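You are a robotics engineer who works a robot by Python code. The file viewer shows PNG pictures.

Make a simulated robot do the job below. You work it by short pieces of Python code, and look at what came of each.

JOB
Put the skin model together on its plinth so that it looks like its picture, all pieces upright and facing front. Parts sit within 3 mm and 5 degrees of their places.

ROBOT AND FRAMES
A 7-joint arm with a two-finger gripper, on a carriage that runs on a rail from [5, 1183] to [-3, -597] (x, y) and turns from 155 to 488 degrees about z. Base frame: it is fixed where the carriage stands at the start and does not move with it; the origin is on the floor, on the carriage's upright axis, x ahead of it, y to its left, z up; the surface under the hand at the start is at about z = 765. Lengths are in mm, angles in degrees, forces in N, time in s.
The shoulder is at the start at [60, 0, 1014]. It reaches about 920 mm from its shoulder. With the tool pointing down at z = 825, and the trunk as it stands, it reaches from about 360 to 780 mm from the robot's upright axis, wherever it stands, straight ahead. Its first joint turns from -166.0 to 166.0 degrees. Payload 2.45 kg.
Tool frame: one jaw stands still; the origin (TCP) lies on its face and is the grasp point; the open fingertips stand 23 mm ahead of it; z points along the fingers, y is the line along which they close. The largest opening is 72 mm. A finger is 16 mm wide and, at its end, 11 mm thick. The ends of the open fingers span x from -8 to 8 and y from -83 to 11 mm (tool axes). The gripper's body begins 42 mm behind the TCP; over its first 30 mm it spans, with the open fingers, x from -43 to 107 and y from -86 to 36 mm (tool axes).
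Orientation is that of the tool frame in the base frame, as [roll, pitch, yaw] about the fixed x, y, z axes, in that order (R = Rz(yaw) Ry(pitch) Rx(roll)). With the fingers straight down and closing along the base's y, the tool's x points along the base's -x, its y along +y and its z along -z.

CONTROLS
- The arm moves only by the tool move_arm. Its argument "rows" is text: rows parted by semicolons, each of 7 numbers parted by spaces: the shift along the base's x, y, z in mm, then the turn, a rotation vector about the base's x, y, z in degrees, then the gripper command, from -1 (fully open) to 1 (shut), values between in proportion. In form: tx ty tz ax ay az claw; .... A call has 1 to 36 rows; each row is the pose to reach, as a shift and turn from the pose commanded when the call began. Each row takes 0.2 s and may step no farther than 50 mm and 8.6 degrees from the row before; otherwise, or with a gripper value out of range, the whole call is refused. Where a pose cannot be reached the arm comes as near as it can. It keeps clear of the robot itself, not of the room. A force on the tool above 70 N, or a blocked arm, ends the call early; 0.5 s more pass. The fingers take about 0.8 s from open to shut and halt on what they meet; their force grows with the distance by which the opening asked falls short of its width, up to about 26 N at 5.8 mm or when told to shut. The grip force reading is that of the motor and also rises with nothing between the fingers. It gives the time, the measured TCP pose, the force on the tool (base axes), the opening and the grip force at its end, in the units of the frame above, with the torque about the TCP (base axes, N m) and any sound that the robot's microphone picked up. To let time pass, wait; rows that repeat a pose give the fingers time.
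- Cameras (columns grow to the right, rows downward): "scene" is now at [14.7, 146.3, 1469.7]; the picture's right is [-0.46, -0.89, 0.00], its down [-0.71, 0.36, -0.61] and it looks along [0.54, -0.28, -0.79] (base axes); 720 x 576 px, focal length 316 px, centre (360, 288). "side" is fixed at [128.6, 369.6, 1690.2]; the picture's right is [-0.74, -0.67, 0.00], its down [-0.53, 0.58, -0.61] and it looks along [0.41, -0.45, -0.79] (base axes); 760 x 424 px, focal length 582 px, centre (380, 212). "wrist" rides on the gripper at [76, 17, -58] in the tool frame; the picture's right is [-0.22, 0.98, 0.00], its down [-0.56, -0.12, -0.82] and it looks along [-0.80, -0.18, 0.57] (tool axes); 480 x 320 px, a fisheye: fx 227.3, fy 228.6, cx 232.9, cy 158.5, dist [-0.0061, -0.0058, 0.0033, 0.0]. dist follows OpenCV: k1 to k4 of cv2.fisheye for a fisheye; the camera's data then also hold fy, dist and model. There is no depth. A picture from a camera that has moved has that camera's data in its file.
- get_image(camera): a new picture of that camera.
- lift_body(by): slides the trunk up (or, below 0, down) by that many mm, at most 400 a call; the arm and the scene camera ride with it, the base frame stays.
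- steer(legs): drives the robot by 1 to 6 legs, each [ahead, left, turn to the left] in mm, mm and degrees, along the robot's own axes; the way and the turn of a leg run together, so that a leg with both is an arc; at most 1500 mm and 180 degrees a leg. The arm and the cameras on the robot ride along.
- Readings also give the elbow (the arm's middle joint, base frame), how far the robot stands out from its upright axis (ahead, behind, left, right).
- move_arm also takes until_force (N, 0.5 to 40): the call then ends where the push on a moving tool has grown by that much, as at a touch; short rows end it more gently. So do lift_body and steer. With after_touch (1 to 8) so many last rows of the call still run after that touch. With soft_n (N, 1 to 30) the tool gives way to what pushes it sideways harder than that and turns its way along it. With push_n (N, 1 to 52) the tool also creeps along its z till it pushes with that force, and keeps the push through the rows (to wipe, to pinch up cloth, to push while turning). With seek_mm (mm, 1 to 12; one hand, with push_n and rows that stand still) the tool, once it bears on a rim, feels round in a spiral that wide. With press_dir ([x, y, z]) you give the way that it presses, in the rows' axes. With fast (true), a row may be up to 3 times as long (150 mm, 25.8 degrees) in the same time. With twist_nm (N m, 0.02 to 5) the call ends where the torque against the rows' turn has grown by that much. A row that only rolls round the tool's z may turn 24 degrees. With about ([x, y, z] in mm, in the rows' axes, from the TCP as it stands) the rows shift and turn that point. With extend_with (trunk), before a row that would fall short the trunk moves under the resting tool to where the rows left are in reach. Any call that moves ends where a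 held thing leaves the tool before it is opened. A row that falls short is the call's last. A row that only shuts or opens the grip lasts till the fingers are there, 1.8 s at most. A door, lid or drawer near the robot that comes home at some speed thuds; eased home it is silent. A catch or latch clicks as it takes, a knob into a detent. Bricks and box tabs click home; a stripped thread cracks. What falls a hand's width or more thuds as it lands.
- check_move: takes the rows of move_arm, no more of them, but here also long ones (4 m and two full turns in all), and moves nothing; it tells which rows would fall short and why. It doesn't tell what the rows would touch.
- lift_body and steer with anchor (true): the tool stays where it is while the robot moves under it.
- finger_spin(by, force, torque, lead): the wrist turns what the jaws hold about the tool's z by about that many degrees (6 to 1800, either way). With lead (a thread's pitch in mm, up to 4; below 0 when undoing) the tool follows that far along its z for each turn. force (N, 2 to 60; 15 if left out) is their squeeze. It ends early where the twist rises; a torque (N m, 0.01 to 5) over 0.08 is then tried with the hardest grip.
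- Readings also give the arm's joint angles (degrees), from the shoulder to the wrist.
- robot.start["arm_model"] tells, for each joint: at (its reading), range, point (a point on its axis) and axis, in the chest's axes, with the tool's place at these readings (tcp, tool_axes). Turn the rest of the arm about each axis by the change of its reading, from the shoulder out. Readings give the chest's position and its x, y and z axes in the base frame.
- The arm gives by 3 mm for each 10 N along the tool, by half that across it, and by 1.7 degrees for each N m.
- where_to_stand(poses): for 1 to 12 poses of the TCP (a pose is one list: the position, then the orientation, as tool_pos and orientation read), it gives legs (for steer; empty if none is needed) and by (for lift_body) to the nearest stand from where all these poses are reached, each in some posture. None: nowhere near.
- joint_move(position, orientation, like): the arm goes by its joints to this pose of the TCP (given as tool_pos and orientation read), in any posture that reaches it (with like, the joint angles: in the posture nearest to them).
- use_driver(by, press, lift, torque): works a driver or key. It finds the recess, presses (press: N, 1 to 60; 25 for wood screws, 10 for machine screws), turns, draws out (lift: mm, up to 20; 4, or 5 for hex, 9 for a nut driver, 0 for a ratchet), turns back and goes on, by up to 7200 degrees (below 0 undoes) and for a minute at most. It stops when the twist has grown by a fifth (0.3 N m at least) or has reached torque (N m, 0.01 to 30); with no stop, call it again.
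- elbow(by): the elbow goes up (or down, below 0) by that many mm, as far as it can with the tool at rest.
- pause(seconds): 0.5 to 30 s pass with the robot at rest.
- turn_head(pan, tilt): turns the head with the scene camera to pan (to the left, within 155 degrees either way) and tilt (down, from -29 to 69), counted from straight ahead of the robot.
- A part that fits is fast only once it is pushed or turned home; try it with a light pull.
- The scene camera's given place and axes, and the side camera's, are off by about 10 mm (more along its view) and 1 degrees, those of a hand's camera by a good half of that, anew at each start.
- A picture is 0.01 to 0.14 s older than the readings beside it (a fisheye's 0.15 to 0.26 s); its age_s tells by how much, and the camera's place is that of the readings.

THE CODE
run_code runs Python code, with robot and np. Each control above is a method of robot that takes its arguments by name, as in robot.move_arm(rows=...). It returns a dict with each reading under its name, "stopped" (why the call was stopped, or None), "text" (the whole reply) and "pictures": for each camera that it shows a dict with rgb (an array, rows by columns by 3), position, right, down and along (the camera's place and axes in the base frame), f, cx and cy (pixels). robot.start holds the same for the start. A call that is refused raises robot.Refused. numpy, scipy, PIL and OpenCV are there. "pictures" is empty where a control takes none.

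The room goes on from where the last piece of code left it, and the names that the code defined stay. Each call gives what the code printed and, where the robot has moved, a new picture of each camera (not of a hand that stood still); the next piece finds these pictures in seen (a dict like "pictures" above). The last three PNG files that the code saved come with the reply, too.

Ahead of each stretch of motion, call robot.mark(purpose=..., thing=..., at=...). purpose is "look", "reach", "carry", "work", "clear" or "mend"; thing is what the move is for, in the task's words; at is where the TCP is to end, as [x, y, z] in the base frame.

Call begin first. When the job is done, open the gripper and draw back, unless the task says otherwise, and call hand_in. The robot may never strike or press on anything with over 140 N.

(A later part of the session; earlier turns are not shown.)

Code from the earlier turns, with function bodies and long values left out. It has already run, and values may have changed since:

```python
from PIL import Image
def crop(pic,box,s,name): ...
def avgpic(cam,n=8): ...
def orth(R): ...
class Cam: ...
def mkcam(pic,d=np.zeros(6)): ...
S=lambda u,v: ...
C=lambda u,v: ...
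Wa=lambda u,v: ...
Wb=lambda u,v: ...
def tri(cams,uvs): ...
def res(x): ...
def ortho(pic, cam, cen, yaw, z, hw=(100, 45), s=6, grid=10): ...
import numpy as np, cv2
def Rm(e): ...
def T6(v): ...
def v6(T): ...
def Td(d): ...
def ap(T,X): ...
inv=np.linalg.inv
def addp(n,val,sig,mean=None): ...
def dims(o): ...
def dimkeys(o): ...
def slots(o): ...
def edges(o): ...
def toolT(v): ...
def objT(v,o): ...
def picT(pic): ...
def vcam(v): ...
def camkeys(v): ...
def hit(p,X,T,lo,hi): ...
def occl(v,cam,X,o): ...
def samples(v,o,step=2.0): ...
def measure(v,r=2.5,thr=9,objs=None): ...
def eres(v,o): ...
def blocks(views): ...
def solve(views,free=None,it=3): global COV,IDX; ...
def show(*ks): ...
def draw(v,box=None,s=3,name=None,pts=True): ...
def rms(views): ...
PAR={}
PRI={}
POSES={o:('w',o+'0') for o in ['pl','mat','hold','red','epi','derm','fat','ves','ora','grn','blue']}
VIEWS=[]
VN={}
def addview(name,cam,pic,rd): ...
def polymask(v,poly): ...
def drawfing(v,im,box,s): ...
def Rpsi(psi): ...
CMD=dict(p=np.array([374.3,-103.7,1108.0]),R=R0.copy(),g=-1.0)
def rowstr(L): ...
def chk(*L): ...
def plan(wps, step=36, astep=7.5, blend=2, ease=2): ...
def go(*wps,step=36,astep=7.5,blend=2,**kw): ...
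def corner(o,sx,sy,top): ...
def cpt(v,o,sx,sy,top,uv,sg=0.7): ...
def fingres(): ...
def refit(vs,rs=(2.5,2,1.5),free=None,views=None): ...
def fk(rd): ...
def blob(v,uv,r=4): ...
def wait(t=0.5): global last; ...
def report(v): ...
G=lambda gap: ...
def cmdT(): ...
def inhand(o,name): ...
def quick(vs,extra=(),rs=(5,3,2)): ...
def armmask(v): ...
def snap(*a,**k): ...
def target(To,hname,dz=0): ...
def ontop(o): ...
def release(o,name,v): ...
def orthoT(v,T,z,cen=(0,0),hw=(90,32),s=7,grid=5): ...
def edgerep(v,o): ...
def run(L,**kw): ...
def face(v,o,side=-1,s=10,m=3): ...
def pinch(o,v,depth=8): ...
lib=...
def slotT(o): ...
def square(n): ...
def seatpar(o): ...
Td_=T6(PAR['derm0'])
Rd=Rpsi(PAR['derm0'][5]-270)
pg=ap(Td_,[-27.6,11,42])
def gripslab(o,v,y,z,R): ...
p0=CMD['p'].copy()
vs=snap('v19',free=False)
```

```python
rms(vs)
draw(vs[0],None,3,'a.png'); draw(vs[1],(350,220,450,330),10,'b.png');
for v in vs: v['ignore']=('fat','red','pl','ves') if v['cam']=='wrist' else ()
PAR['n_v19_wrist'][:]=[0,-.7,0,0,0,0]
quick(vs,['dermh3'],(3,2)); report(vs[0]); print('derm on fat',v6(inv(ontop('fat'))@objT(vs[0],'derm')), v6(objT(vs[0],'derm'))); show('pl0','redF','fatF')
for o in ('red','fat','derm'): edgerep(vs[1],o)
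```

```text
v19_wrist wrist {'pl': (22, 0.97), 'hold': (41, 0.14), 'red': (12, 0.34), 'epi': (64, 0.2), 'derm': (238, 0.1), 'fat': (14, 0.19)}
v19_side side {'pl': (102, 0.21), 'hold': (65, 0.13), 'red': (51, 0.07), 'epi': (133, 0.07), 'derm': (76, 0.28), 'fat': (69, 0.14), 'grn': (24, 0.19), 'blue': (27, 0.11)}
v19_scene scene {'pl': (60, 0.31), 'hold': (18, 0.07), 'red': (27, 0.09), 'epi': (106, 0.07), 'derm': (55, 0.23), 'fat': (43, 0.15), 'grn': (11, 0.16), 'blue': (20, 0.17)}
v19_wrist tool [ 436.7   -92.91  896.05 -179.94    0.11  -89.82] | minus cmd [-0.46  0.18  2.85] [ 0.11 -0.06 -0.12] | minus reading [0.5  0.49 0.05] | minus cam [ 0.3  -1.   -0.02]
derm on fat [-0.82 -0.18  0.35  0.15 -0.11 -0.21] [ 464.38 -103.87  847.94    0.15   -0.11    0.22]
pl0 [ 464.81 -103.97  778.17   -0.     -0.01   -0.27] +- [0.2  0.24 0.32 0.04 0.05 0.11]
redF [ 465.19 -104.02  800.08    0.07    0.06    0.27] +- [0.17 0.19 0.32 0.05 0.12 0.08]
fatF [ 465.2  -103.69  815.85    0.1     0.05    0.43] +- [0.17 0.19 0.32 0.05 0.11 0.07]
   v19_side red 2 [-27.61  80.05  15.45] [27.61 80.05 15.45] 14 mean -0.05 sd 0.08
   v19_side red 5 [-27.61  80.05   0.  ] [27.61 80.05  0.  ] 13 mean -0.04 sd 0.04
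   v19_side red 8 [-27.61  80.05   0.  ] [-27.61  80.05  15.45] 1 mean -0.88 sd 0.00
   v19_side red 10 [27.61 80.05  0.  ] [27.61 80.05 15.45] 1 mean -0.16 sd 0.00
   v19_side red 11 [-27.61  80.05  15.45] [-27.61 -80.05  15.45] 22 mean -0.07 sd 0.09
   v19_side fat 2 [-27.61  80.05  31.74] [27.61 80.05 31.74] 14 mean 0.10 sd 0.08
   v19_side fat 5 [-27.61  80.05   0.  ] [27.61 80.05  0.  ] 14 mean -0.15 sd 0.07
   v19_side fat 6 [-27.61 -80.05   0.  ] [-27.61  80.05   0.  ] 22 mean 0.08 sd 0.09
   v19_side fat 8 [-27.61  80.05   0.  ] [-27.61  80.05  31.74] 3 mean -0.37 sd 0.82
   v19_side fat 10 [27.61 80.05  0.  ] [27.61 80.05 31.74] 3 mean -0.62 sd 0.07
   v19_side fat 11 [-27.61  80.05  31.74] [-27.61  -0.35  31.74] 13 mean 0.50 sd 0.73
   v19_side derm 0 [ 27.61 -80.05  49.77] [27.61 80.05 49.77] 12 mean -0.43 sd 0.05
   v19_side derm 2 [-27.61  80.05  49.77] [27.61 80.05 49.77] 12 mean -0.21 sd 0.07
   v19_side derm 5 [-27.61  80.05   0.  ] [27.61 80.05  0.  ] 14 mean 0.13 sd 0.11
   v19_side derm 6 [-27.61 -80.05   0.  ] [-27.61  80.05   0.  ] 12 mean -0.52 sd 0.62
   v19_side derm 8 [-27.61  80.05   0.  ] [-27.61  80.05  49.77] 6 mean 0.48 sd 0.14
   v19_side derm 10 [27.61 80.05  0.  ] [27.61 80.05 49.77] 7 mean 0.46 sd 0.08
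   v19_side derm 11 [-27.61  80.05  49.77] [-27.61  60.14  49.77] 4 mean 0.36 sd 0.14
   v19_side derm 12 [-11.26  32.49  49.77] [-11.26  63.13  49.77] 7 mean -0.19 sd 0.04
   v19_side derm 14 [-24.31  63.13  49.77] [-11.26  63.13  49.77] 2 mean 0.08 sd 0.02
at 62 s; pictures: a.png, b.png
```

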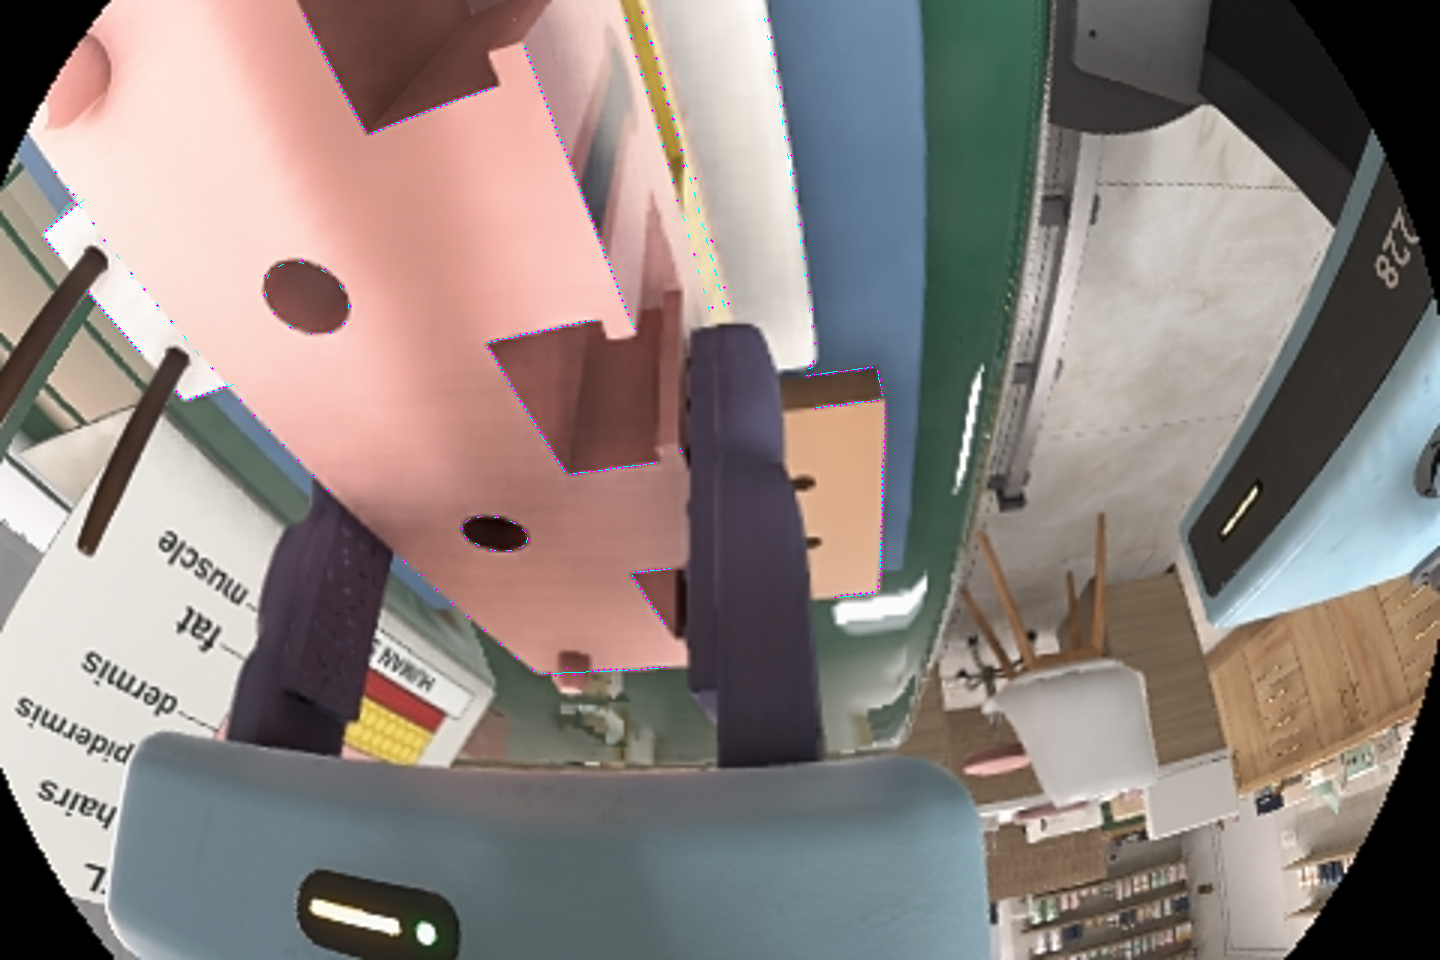

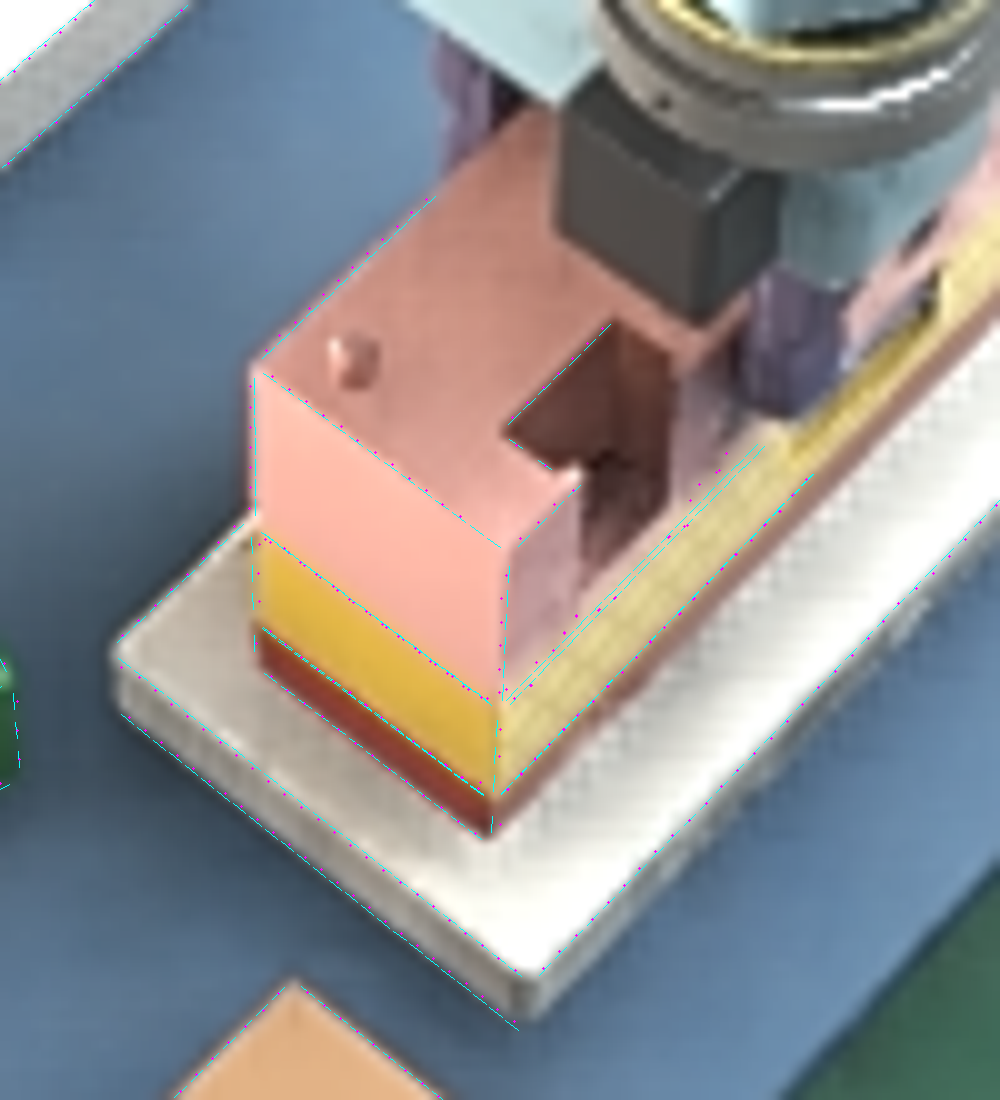

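```python
lib=lib.replace("        if o=='mat' and min(c1,c2)>0: continue\n","        if o in SL and v['cam']=='wrist' and max(a[2],b[2])<0.01 and max(c1,c2)<0.3: continue\n        if o in SL and v['cam']=='wrist' and o in v.get('under',()) and min(a[2],b[2])>1 and min(c1,c2)<0.3: continue\n"); exec(lib)
UNDER=['red','fat']
for v in VIEWS:
    k=int(v['name'][1:].split('_')[0]); v['under']=['red']*(k>=10)+['fat']*(k>=18)
_snap2=snap
def snap(*a,**k):
    vs=_snap2(*a,**k)
    for v in vs: v['under']=list(UNDER); v['ignore']=list(IGN)
    return vs
IGN=['ves']
Image.fromarray(np.hstack([face(VN['v16_wrist'],'grn',-1,12),face(VN['v7_wrist'],'grn',1,12)])).save('c.png')
release('derm','dermF',vs[0]); PRI['dermF'][0][3:5]=0; PRI['dermF'][1][3:5]=.2
robot.mark(purpose='clear',thing='dermis layer',at=[436,-93,940])
q=CMD['p']+[0,0,2]
run([(q,CMD['R'],G(62)),(q+[-1,0,1],CMD['R'],G(64))])
def pre(o):
    n=POSES[o][1]; To=T6(PAR[n]); d=dims(o)
    return (lambda c,dz:ap(To,[-d[0]/2-c,0,d[2]+15+dz])),Rpsi(90+PAR[n][5])
if last['finger_gap']>58:
    f,Rb=pre('blue'); robot.mark(purpose='reach',thing='blue sweat gland insert',at=list(f(0,0)))
    go((CMD['p']+[-.5,0,50],None,None,25),([470,20,940],Rpsi(75),G(48)),(f(4,65),Rb,G(30)),(f(3,24),Rb,G(26),22))
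    wait()
    vs=snap('v20'); quick(vs,['dermF']); refit(VIEWS,(1.5,)); report(vs[0]); show('dermF','fatF','redF','blue0','d_blue'); rms(vs)
    draw(vs[0],(60,0,330,270),4.5,'a.png'); draw(vs[1],(330,150,510,330),6,'b.png');
```

```text
stopped None | cmd [436.16 -93.09 896.19] | clock 63.0; tool_pos [436.3, -93.5, 896.5]; orientation [180.0, 0.1, -89.7]; ft_force [-0.4, 0.1, 1.1]; moment [-0.03, 0.03, 0.0]; finger_gap 63.5; grip_force 0.3; joint angles [18.3, 27.3, 5.4, 128.4, -12.9, 28.4, -105.8]; joints allow a turn about the tool's z of [360.0, -110.0]; chest position [-0.4, -0.1, 1012.6];
stopped None | cmd [502.16 114.14 856.5 ] | clock 66.0; tool_pos [499.5, 113.6, 856.6]; orientation [179.8, -0.1, -122.4]; ft_force [-0.7, 0.4, 0.9]; moment [0.0, 0.01, 0.02]; finger_gap 26.3; grip_force 0.0; joint angles [-15.7, 37.6, -1.6, 116.2, -5.6, 30.4, -52.9]; joints allow a turn about the tool's z of [350.0, -160.0]; chest position [-0.4, -0.1, 1013.1];
   rest: clock 66.5; tool_pos [499.4, 113.6, 857.0]; orientation [179.9, -0.1, -122.4]; ft_force [0.4, -0.1, 0.4]; mean force [-0.05, -0.23, -0.05]; moment [0.02, 0.0, -0.05]; finger_gap 26.3; grip_force 0.1; joint angles [-15.7, 37.6, -1.6, 116.3, -5.6, 30.4, -52.9]; chest position [-0.4, -0.1, 1013.1];
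   snap tool [ 501.11  114.    856.87  179.92   -0.12 -122.43] cam-derived [ 501.77  114.26  857.1   179.94   -0.14 -122.45]
v20_wrist tool [ 500.85  113.86  857.02  179.91   -0.22 -122.4 ] | minus cmd [-1.3  -0.28  0.52] [-0.14  0.19 -0.09] | minus reading [1.45 0.26 0.02] | minus cam [-0.92 -0.4  -0.08]
dermF [ 464.33 -103.62  847.87    0.01   -0.02    0.13] +- [1.12 0.96 1.71 0.19 0.2  0.82]
fatF [ 465.16 -103.71  815.74    0.09    0.13    0.51] +- [0.18 0.2  0.32 0.05 0.13 0.07]
redF [ 465.16 -104.02  799.95    0.04    0.07    0.3 ] +- [0.18 0.19 0.32 0.06 0.13 0.08]
blue0 [509.83 109.47 778.09   0.03   0.01 -32.51] +- [0.2  0.2  0.32 0.05 0.05 0.15]
d_blue [11.84 29.51 39.33] +- [0.06 0.13 0.11]
v20_wrist wrist {'epi': (62, 0.12), 'grn': (36, 0.18), 'blue': (105, 0.19)}
v20_side side {'pl': (36, 0.18), 'red': (30, 0.05), 'epi': (133, 0.06), 'derm': (48, 0.09), 'fat': (44, 0.13), 'blue': (8, 0.18)}
v20_scene scene {'epi': (70, 0.07), 'ora': (8, 0.22), 'blue': (9, 0.12)}
at 67 s; pictures: scene, wrist, side, c.png, a.png, b.png
```

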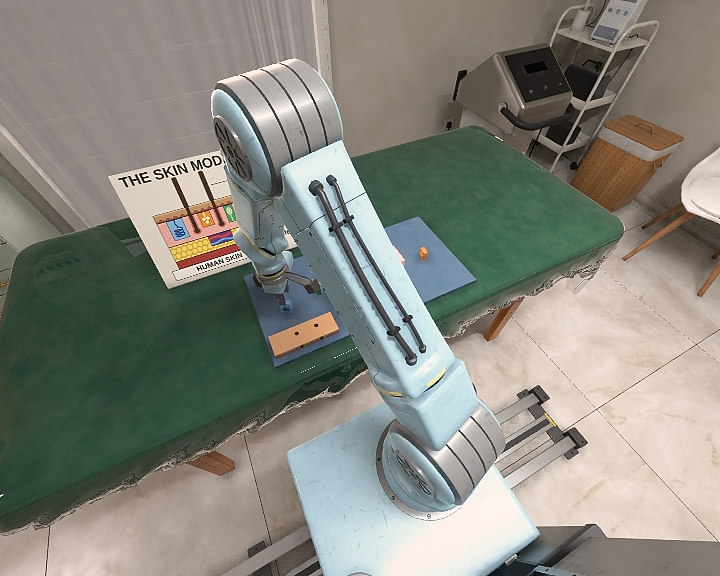

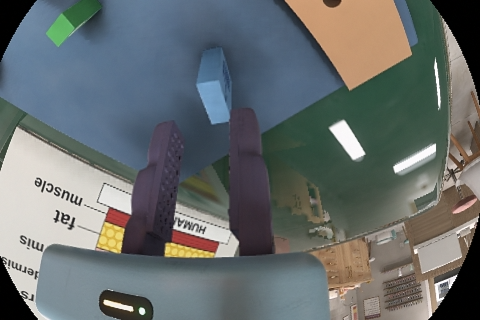

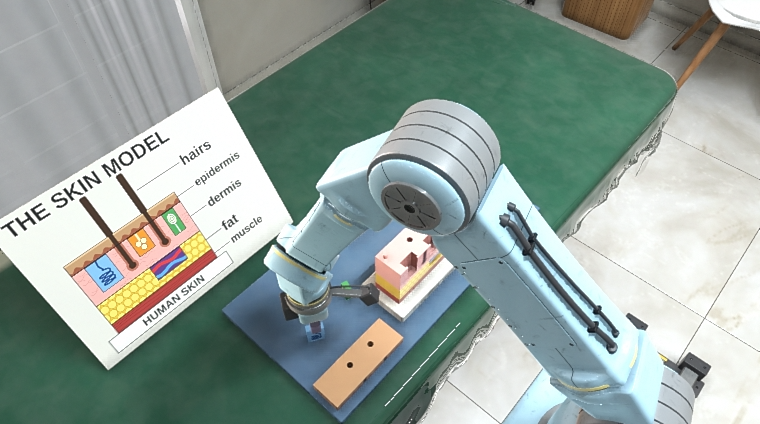

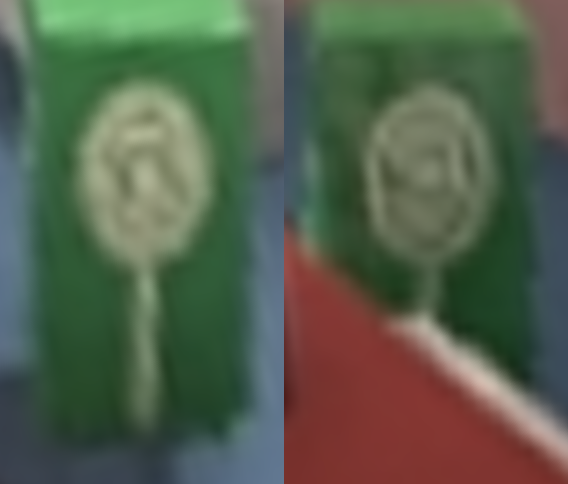

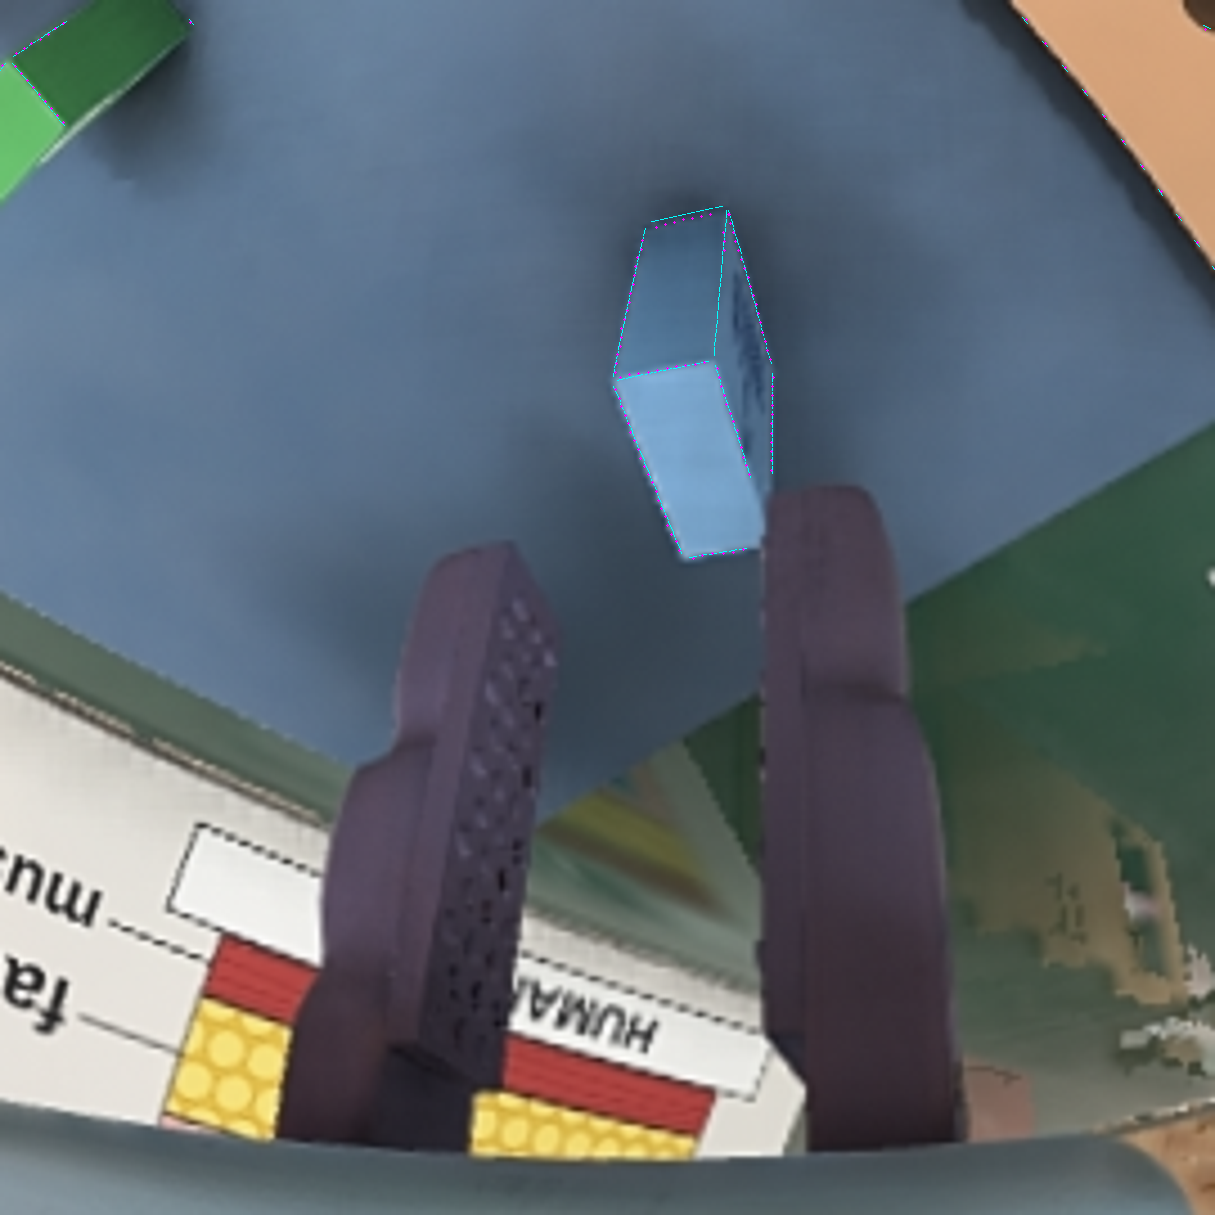

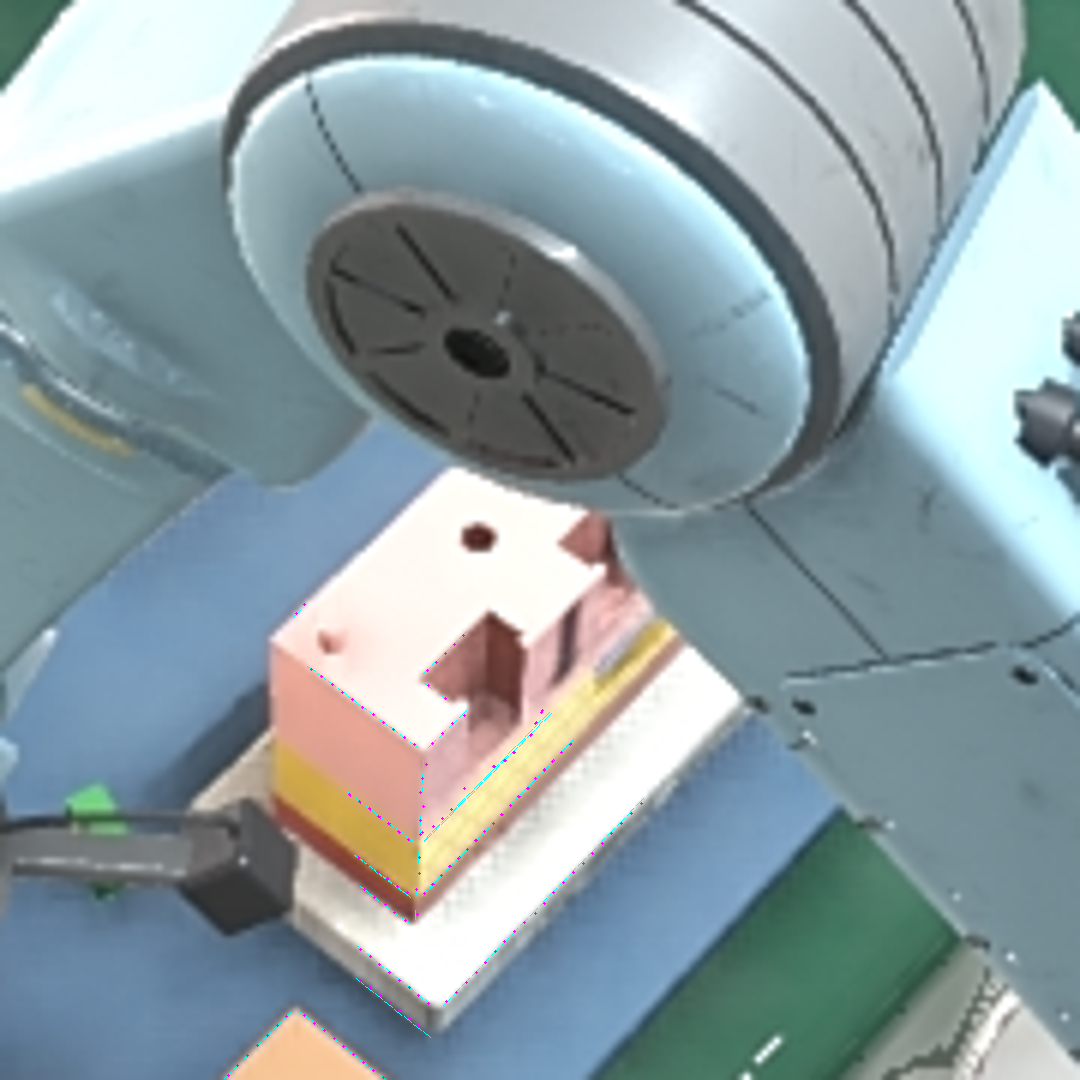

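```python
def take(o,name,v):
    global vs
    if not pinch(o,v) or not 10<last['finger_gap']<12.5: return False
    inhand(o,o+'h'); square(o+'h'); vs=snap(name,('wrist',)); quick(vs,[o+'h'],(4,2.5,2)); show(o+'h','d_'+o); report(vs[0]); draw(vs[0],(120,0,330,200),4,'c.png')
    return abs(PAR[o+'h'][0])<2
def hoverlook(o,name):
    global vs
    wait(); vs=snap(name); quick(vs,['dermF'],(3,2)); show(o+'h','dermF','slot','s_'+o,'d_'+o); report(vs[0]); rms(vs); edgerep(vs[0],o)
    e=v6(inv(slotT(o))@objT(vs[0],o)); print('in slot',e); draw(vs[0],(110,0,310,200),6,'a.png'); draw(vs[1],(360,170,460,290),9,'b.png'); return e
if take('blue','v21',vs[0]):
    p,R=target(slotT('blue'),'blueh'); R=Rpsi(90.2); p[0]+=.3; print(p)
    robot.mark(purpose='carry',thing='blue sweat gland insert',at=list(p+[0,0,-30]))
    go((CMD['p']+[0,0,60],None,None,28),([480,50,p[2]+20],Rpsi(70)),(p+[0,5,20],R),(p+[0,0,3.5],None,None,10))
    e=hoverlook('blue','v22')
```

```text
stopped None | cmd [505.12 113.56 831.91] | clock 68.1; tool_pos [505.1, 113.1, 832.5]; orientation [179.9, -0.1, -122.4]; ft_force [-0.6, 0.2, 0.4]; moment [-0.02, -0.03, -0.02]; finger_gap 17.9; grip_force 0.0; joint angles [-15.4, 40.9, -1.3, 115.5, -4.9, 27.4, -52.1]; joints allow a turn about the tool's z of [350.0, -170.0]; chest position [-0.4, -0.2, 1013.1];
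stopped None | cmd [506.04 112.97 831.91] | clock 69.2; tool_pos [506.8, 113.4, 833.0]; orientation [-180.0, -0.1, -122.3]; ft_force [-0.1, 0.0, 1.2]; mean force [0.01, 0.0, 0.75]; moment [0.03, 0.01, 0.01]; finger_gap 10.8; grip_force 24.9; joint angles [-15.3, 40.9, -1.3, 115.4, -4.9, 27.5, -52.2]; joints allow a turn about the tool's z of [350.0, -170.0]; chest position [-0.4, -0.1, 1013.1];
   snap tool [ 506.43  113.46  832.6   179.96   -0.08 -122.4 ] cam-derived [ 506.44  114.    832.9   179.91   -0.06 -122.5 ]
blueh [   0.25   -5.75   55.01 -179.6     0.01  -90.16] +- [0.32 0.17 0.44 0.2  0.15 0.2 ]
d_blue [11.93 29.44 39.23] +- [0.05 0.12 0.11]
v21_wrist tool [ 506.27  113.25  832.71  179.89   -0.07 -122.33] | minus cmd [0.23 0.28 0.81] [-0.    0.13  0.19] | minus reading [-0.53 -0.15 -0.29] | minus cam [-0.17 -0.75 -0.19]
[440.96 -55.16 952.63]
stopped None | cmd [440.96 -55.16 956.13] | clock 71.9; tool_pos [441.1, -55.7, 956.9]; orientation [-179.8, 0.1, -89.7]; ft_force [-0.2, 0.3, -0.1]; moment [-0.01, 0.01, 0.01]; finger_gap 10.8; grip_force 25.0; joint angles [11.8, 19.3, 4.1, 126.3, -12.5, 40.0, -106.8]; joints allow a turn about the tool's z of [360.0, -110.0]; chest position [-0.4, -0.1, 1012.1];
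   rest: clock 72.4; tool_pos [441.1, -55.6, 957.0]; orientation [-179.8, 0.1, -89.7]; ft_force [0.4, -0.6, -0.4]; mean force [-0.15, -0.13, -0.11]; moment [-0.01, 0.01, -0.01]; finger_gap 10.8; grip_force 24.7; joint angles [11.7, 19.3, 4.1, 126.3, -12.5, 40.0, -106.7]; chest position [-0.4, -0.1, 1012.1];
   snap tool [ 441.28  -55.13  956.55 -179.87    0.05  -89.71] cam-derived [ 441.79  -54.63  956.51 -179.94   -0.01  -89.73]
blueh [   0.39   -5.66   54.73 -179.43   -0.02  -90.09] +- [0.25 0.15 0.39 0.18 0.12 0.18]
dermF [ 464.91 -103.79  847.63   -0.     -0.1     0.23] +- [0.26 0.27 0.4  0.17 0.15 0.11]
slot [16.36  3.31  3.01] +- [0.03 0.5  0.5 ]
s_blue [47.87 30.65 39.5 ] +- [0.12 0.21 1.  ]
d_blue [11.94 29.35 39.18] +- [0.04 0.11 0.11]
v22_wrist tool [ 440.98  -55.23  956.88 -179.93    0.04  -89.71] | minus cmd [ 0.03 -0.07  0.75] [ 0.05 -0.07  0.09] | minus reading [-0.12  0.37 -0.12] | minus cam [-0.81 -0.61  0.37]
v22_wrist wrist {'pl': (20, 0.16), 'hold': (95, 0.08), 'epi': (97, 0.11), 'derm': (100, 0.12), 'fat': (6, 0.11), 'blue': (89, 0.24)}
v22_side side {'pl': (105, 0.21), 'hold': (52, 0.12), 'red': (68, 0.04), 'epi': (133, 0.07), 'derm': (91, 0.18), 'fat': (95, 0.13), 'grn': (24, 0.18), 'blue': (17, 0.25)}
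v22_scene scene {'pl': (54, 0.31), 'hold': (12, 0.06), 'red': (25, 0.07), 'epi': (106, 0.07), 'derm': (60, 0.14), 'fat': (44, 0.19), 'grn': (11, 0.12), 'blue': (12, 0.22)}
   v22_wrist blue 0 [  5.97 -14.67  39.18] [ 5.97 14.67 39.18] 6 mean -0.13 sd 0.31
   v22_wrist blue 1 [ -5.97 -14.67  39.18] [  5.97 -14.67  39.18] 10 mean -1.43 sd 0.13
   v22_wrist blue 4 [ -5.97 -14.67   0.  ] [  5.97 -14.67   0.  ] 9 mean 0.12 sd 0.44
   v22_wrist blue 6 [ -5.97 -14.67   0.  ] [-5.97 14.67  0.  ] 18 mean 0.21 sd 0.17
   v22_wrist blue 7 [ -5.97 -14.67   0.  ] [ -5.97 -14.67  39.18] 17 mean 0.13 sd 0.47
   v22_wrist blue 8 [-5.97 14.67  0.  ] [-5.97 14.67 39.18] 1 mean -0.24 sd 0.00
   v22_wrist blue 9 [  5.97 -14.67   0.  ] [  5.97 -14.67  39.18] 23 mean 0.09 sd 0.27
   v22_wrist blue 11 [-5.97 14.67 39.18] [ -5.97 -14.67  39.18] 5 mean -0.12 sd 0.12
in slot [-0.12  0.44  4.81  0.62 -0.04  0.15]
at 72 s; pictures: scene, wrist, side, c.png, a.png, b.png
```

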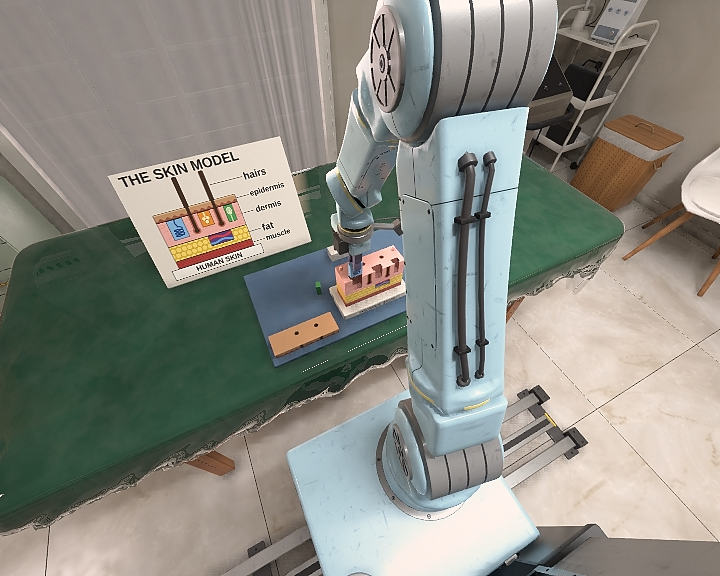

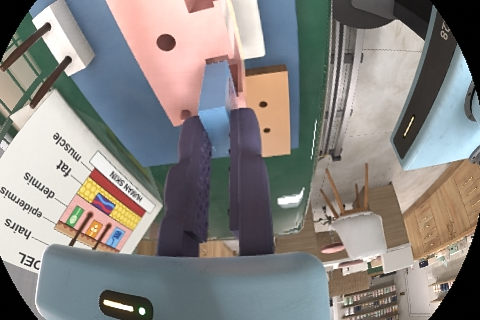

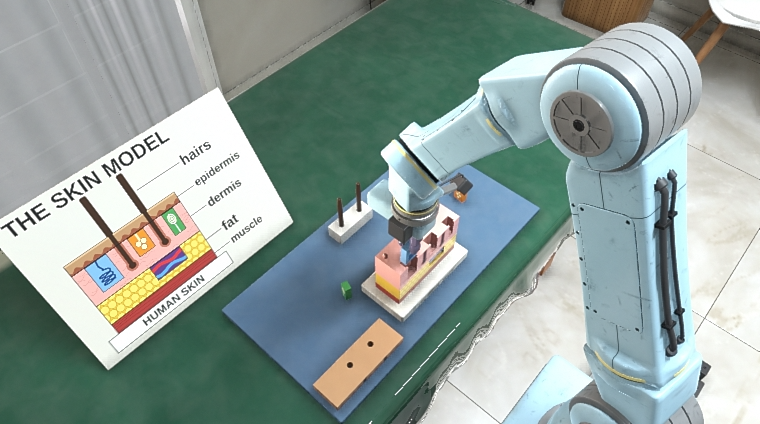

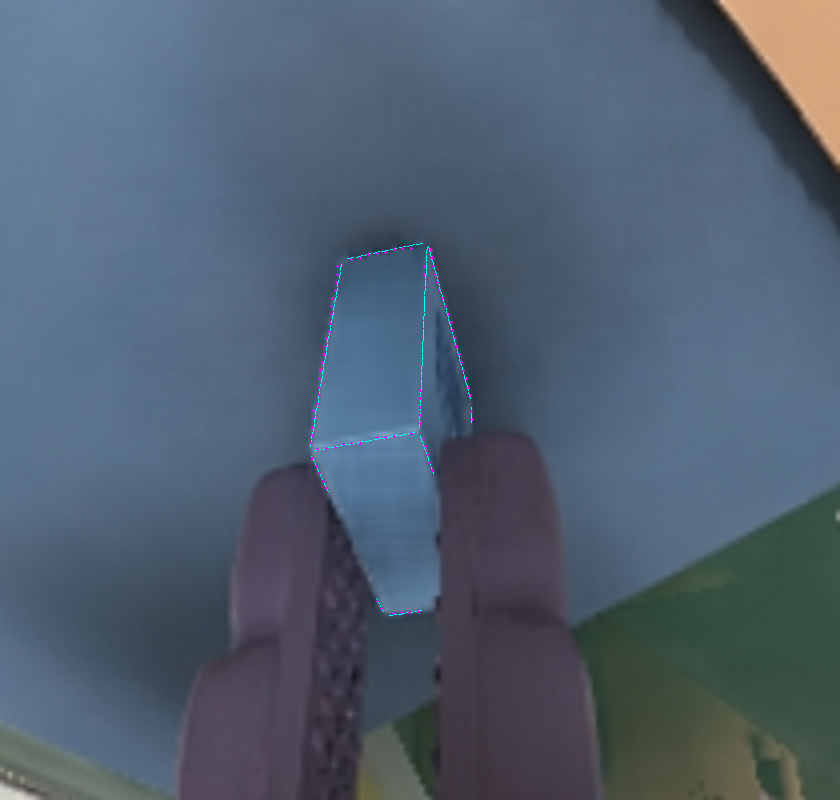

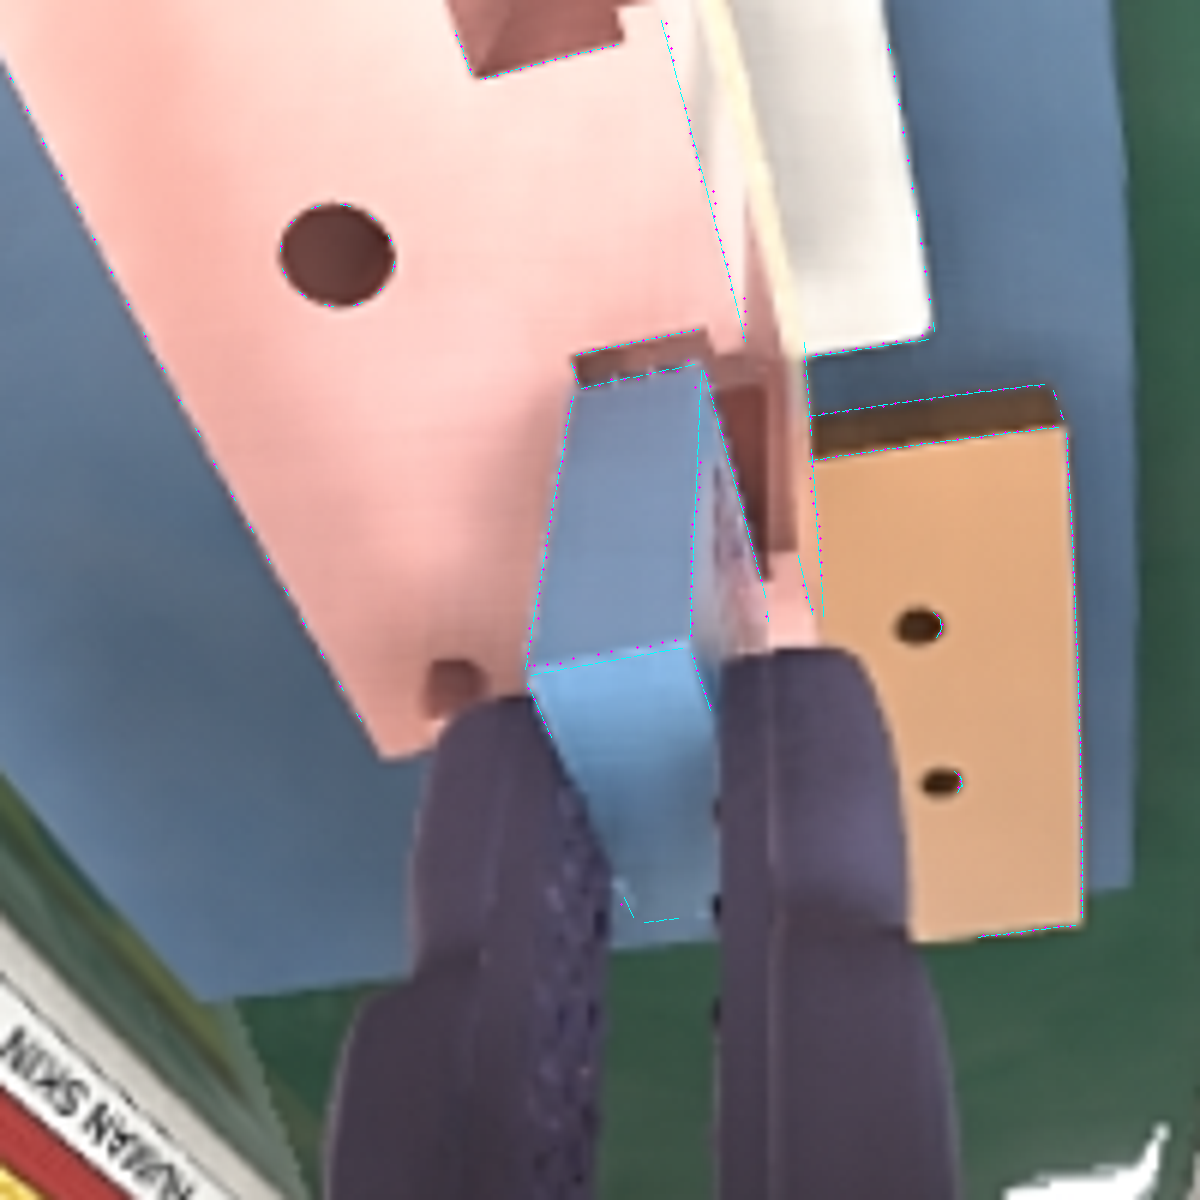

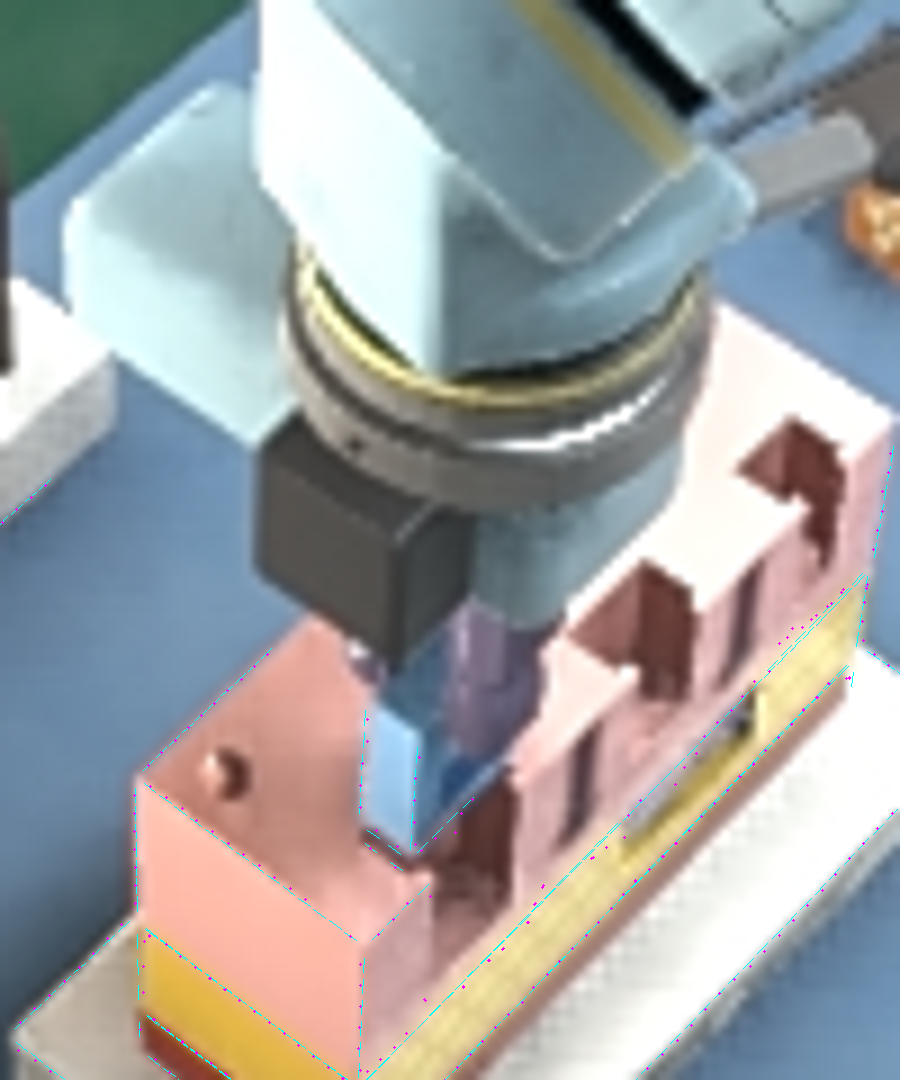

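```python
def insert(o,e,c):
    p0=CMD['p'].copy(); c=np.array([c[0],c[1],0.]); D=e[2]+PAR[o+'h'][2]-23-1.2
    go((p0+c+[0,0,-e[2]+2],None,None,2),(p0+c+[0,0,-e[2]-3],None,None,2),(p0+c+[0,0,-D],None,None,5),blend=1,until_force=5)
    return not last['stopped'] and np.linalg.norm(last['ft_force'])<4
def letgo(o,thing,name):
    robot.mark(purpose='clear',thing=thing,at=list(CMD['p']+[-1,0,30]))
    q=CMD['p'].copy(); run([(q,CMD['R'],G(17)),(q+[-1,0,0.5],CMD['R'],G(19))])
    seatpar(o); IGN.append(o)
    w=snap(name,('wrist','side')); draw(w[0],(100,0,310,200),5,'a.png')
    for v in w: VIEWS.remove(v)
if insert('blue',e,(.1,-.25)): letgo('blue','blue sweat gland insert','v23')
```

```text
stopped None | cmd [441.06 -55.41 920.79] | clock 75.0; tool_pos [441.1, -55.1, 920.4]; orientation [-179.8, 0.1, -89.7]; ft_force [-0.4, -0.6, -0.8]; moment [0.02, -0.03, -0.01]; finger_gap 10.8; grip_force 24.6; joint angles [11.5, 23.7, 3.8, 128.1, -11.4, 32.7, -103.9]; joints allow a turn about the tool's z of [360.0, -110.0]; chest position [-0.4, -0.1, 1012.1];
stopped None | cmd [440.06 -55.41 921.29] | clock 76.3; tool_pos [439.2, -54.8, 921.7]; orientation [-179.9, 0.1, -89.7]; ft_force [0.3, -0.2, 0.0]; moment [0.01, -0.03, 0.03]; finger_gap 20.1; grip_force 0.0; joint angles [11.4, 23.5, 3.8, 128.3, -11.4, 32.8, -103.9]; joints allow a turn about the tool's z of [360.0, -110.0]; chest position [-0.4, -0.1, 1012.1];
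   snap tool [ 439.67  -54.66  921.63 -179.92    0.08  -89.73] cam-derived [ 439.75  -53.76  921.9  -179.94    0.07  -89.77]
at 76 s; pictures: scene, wrist, side, a.png
```

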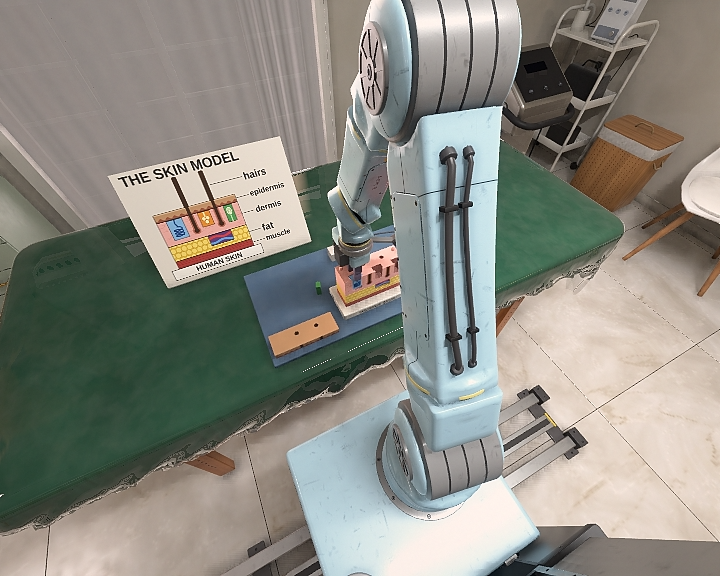

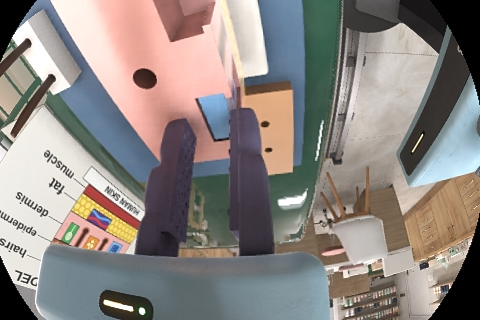

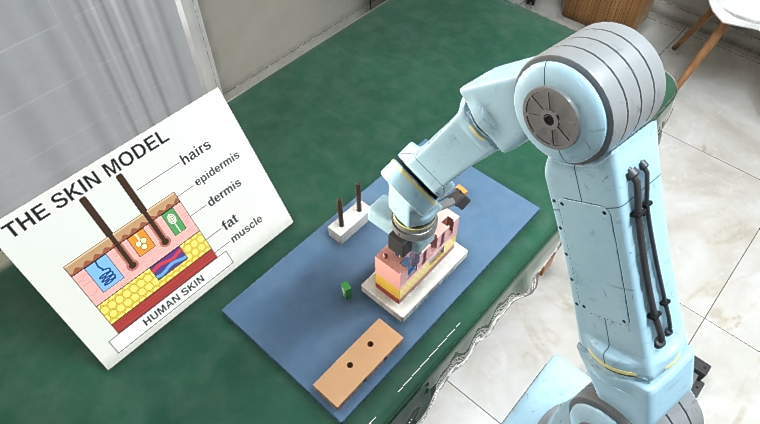

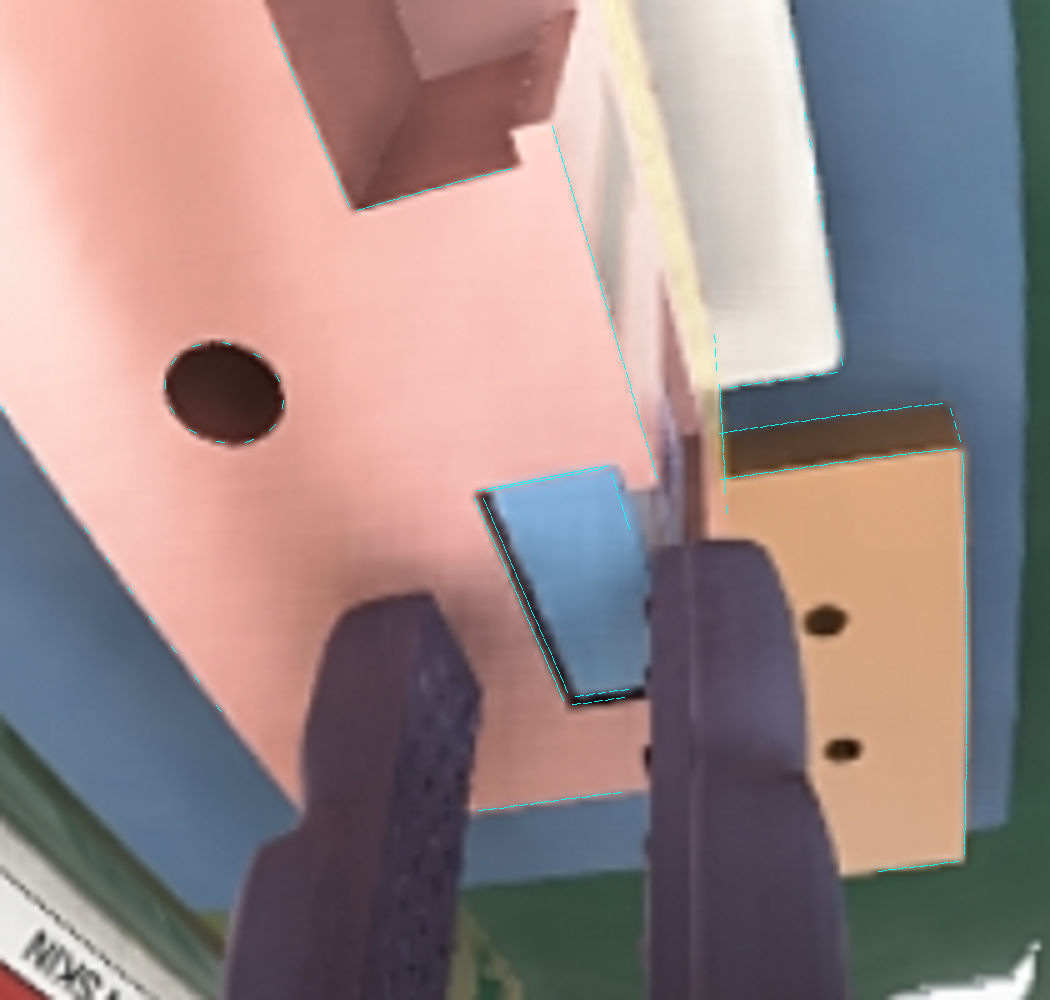

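```python
PAR['grn0'][5]+=180; PRI['grn0'][0][5]+=180; refit(VIEWS,(1.5,)); show('grn0','d_grn','dermF')
f,Rg=pre('grn'); print(f(0,0))
def boxpts(lo,hi,n=14):
    g=np.stack(np.meshgrid(*[np.linspace(a,b,n if i<2 else 4) for i,(a,b) in enumerate(zip(lo,hi))]),-1).reshape(-1,3); return g
def clearance(L,top=906):
    obs={'stack':boxpts((437,-184,800),(493,-23.5,top),40),'hairs':np.vstack([np.linspace((631,y,805),(631,y,890),30) for y in (-79,-129)])}
    obs['stack']=np.vstack([obs['stack']]+[np.linspace((493,y,800),(493,y,top),50) for y in(-23.5,-184)])
    out={}
    for k,X in obs.items():
        best=[]
        for p,R,g in L:
            Y=(X-p)@R; gp=(1-g)*36.1
            best.append(min(np.linalg.norm(np.maximum(0,np.maximum(np.array(lo)-Y,Y-np.array(hi))),axis=1).min() for lo,hi in [((-43,-86,-110),(107,36,-42)),((-8,-gp-15,-42),(8,15,23))]))
        out[k]=np.round(best,0)
    return out
L=plan([(CMD['p']+[0,0,26],None,None,22),(f(1,105)+[3,5,0],Rg,G(26)),(f(2,24),Rg,None,24)])
print(clearance(L+[(f(1.5,0),Rg,G(19))])); print(robot.check_move(rows=rowstr(L+[(f(1.5,0),Rg,G(19))]))['text'])
```

```text
grn0 [527.66  14.55 778.15  -0.03   0.01  68.97] +- [0.15 0.16 0.31 0.05 0.05 0.34]
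d_grn [12.   17.78 34.13] +- [0.08 0.08 0.11]
dermF [ 464.9  -103.79  847.63   -0.     -0.1     0.23] +- [0.26 0.27 0.4  0.17 0.15 0.11]
[525.48   8.97 827.28]
{'stack': array([ 0., 10., 17., 15., 14., 12., 11.,  9.,  9., 18., 27., 32., 31., 12.,  4.,  4.,  4.]), 'hairs': array([131., 136., 131., 117., 108.,  98.,  95.,  96.,  96.,  94.,  89.,  76.,  56.,  36.,  26.,  24.,  24.])}
every row is in reach
at 76 s; pictures: scene, wrist, side
```

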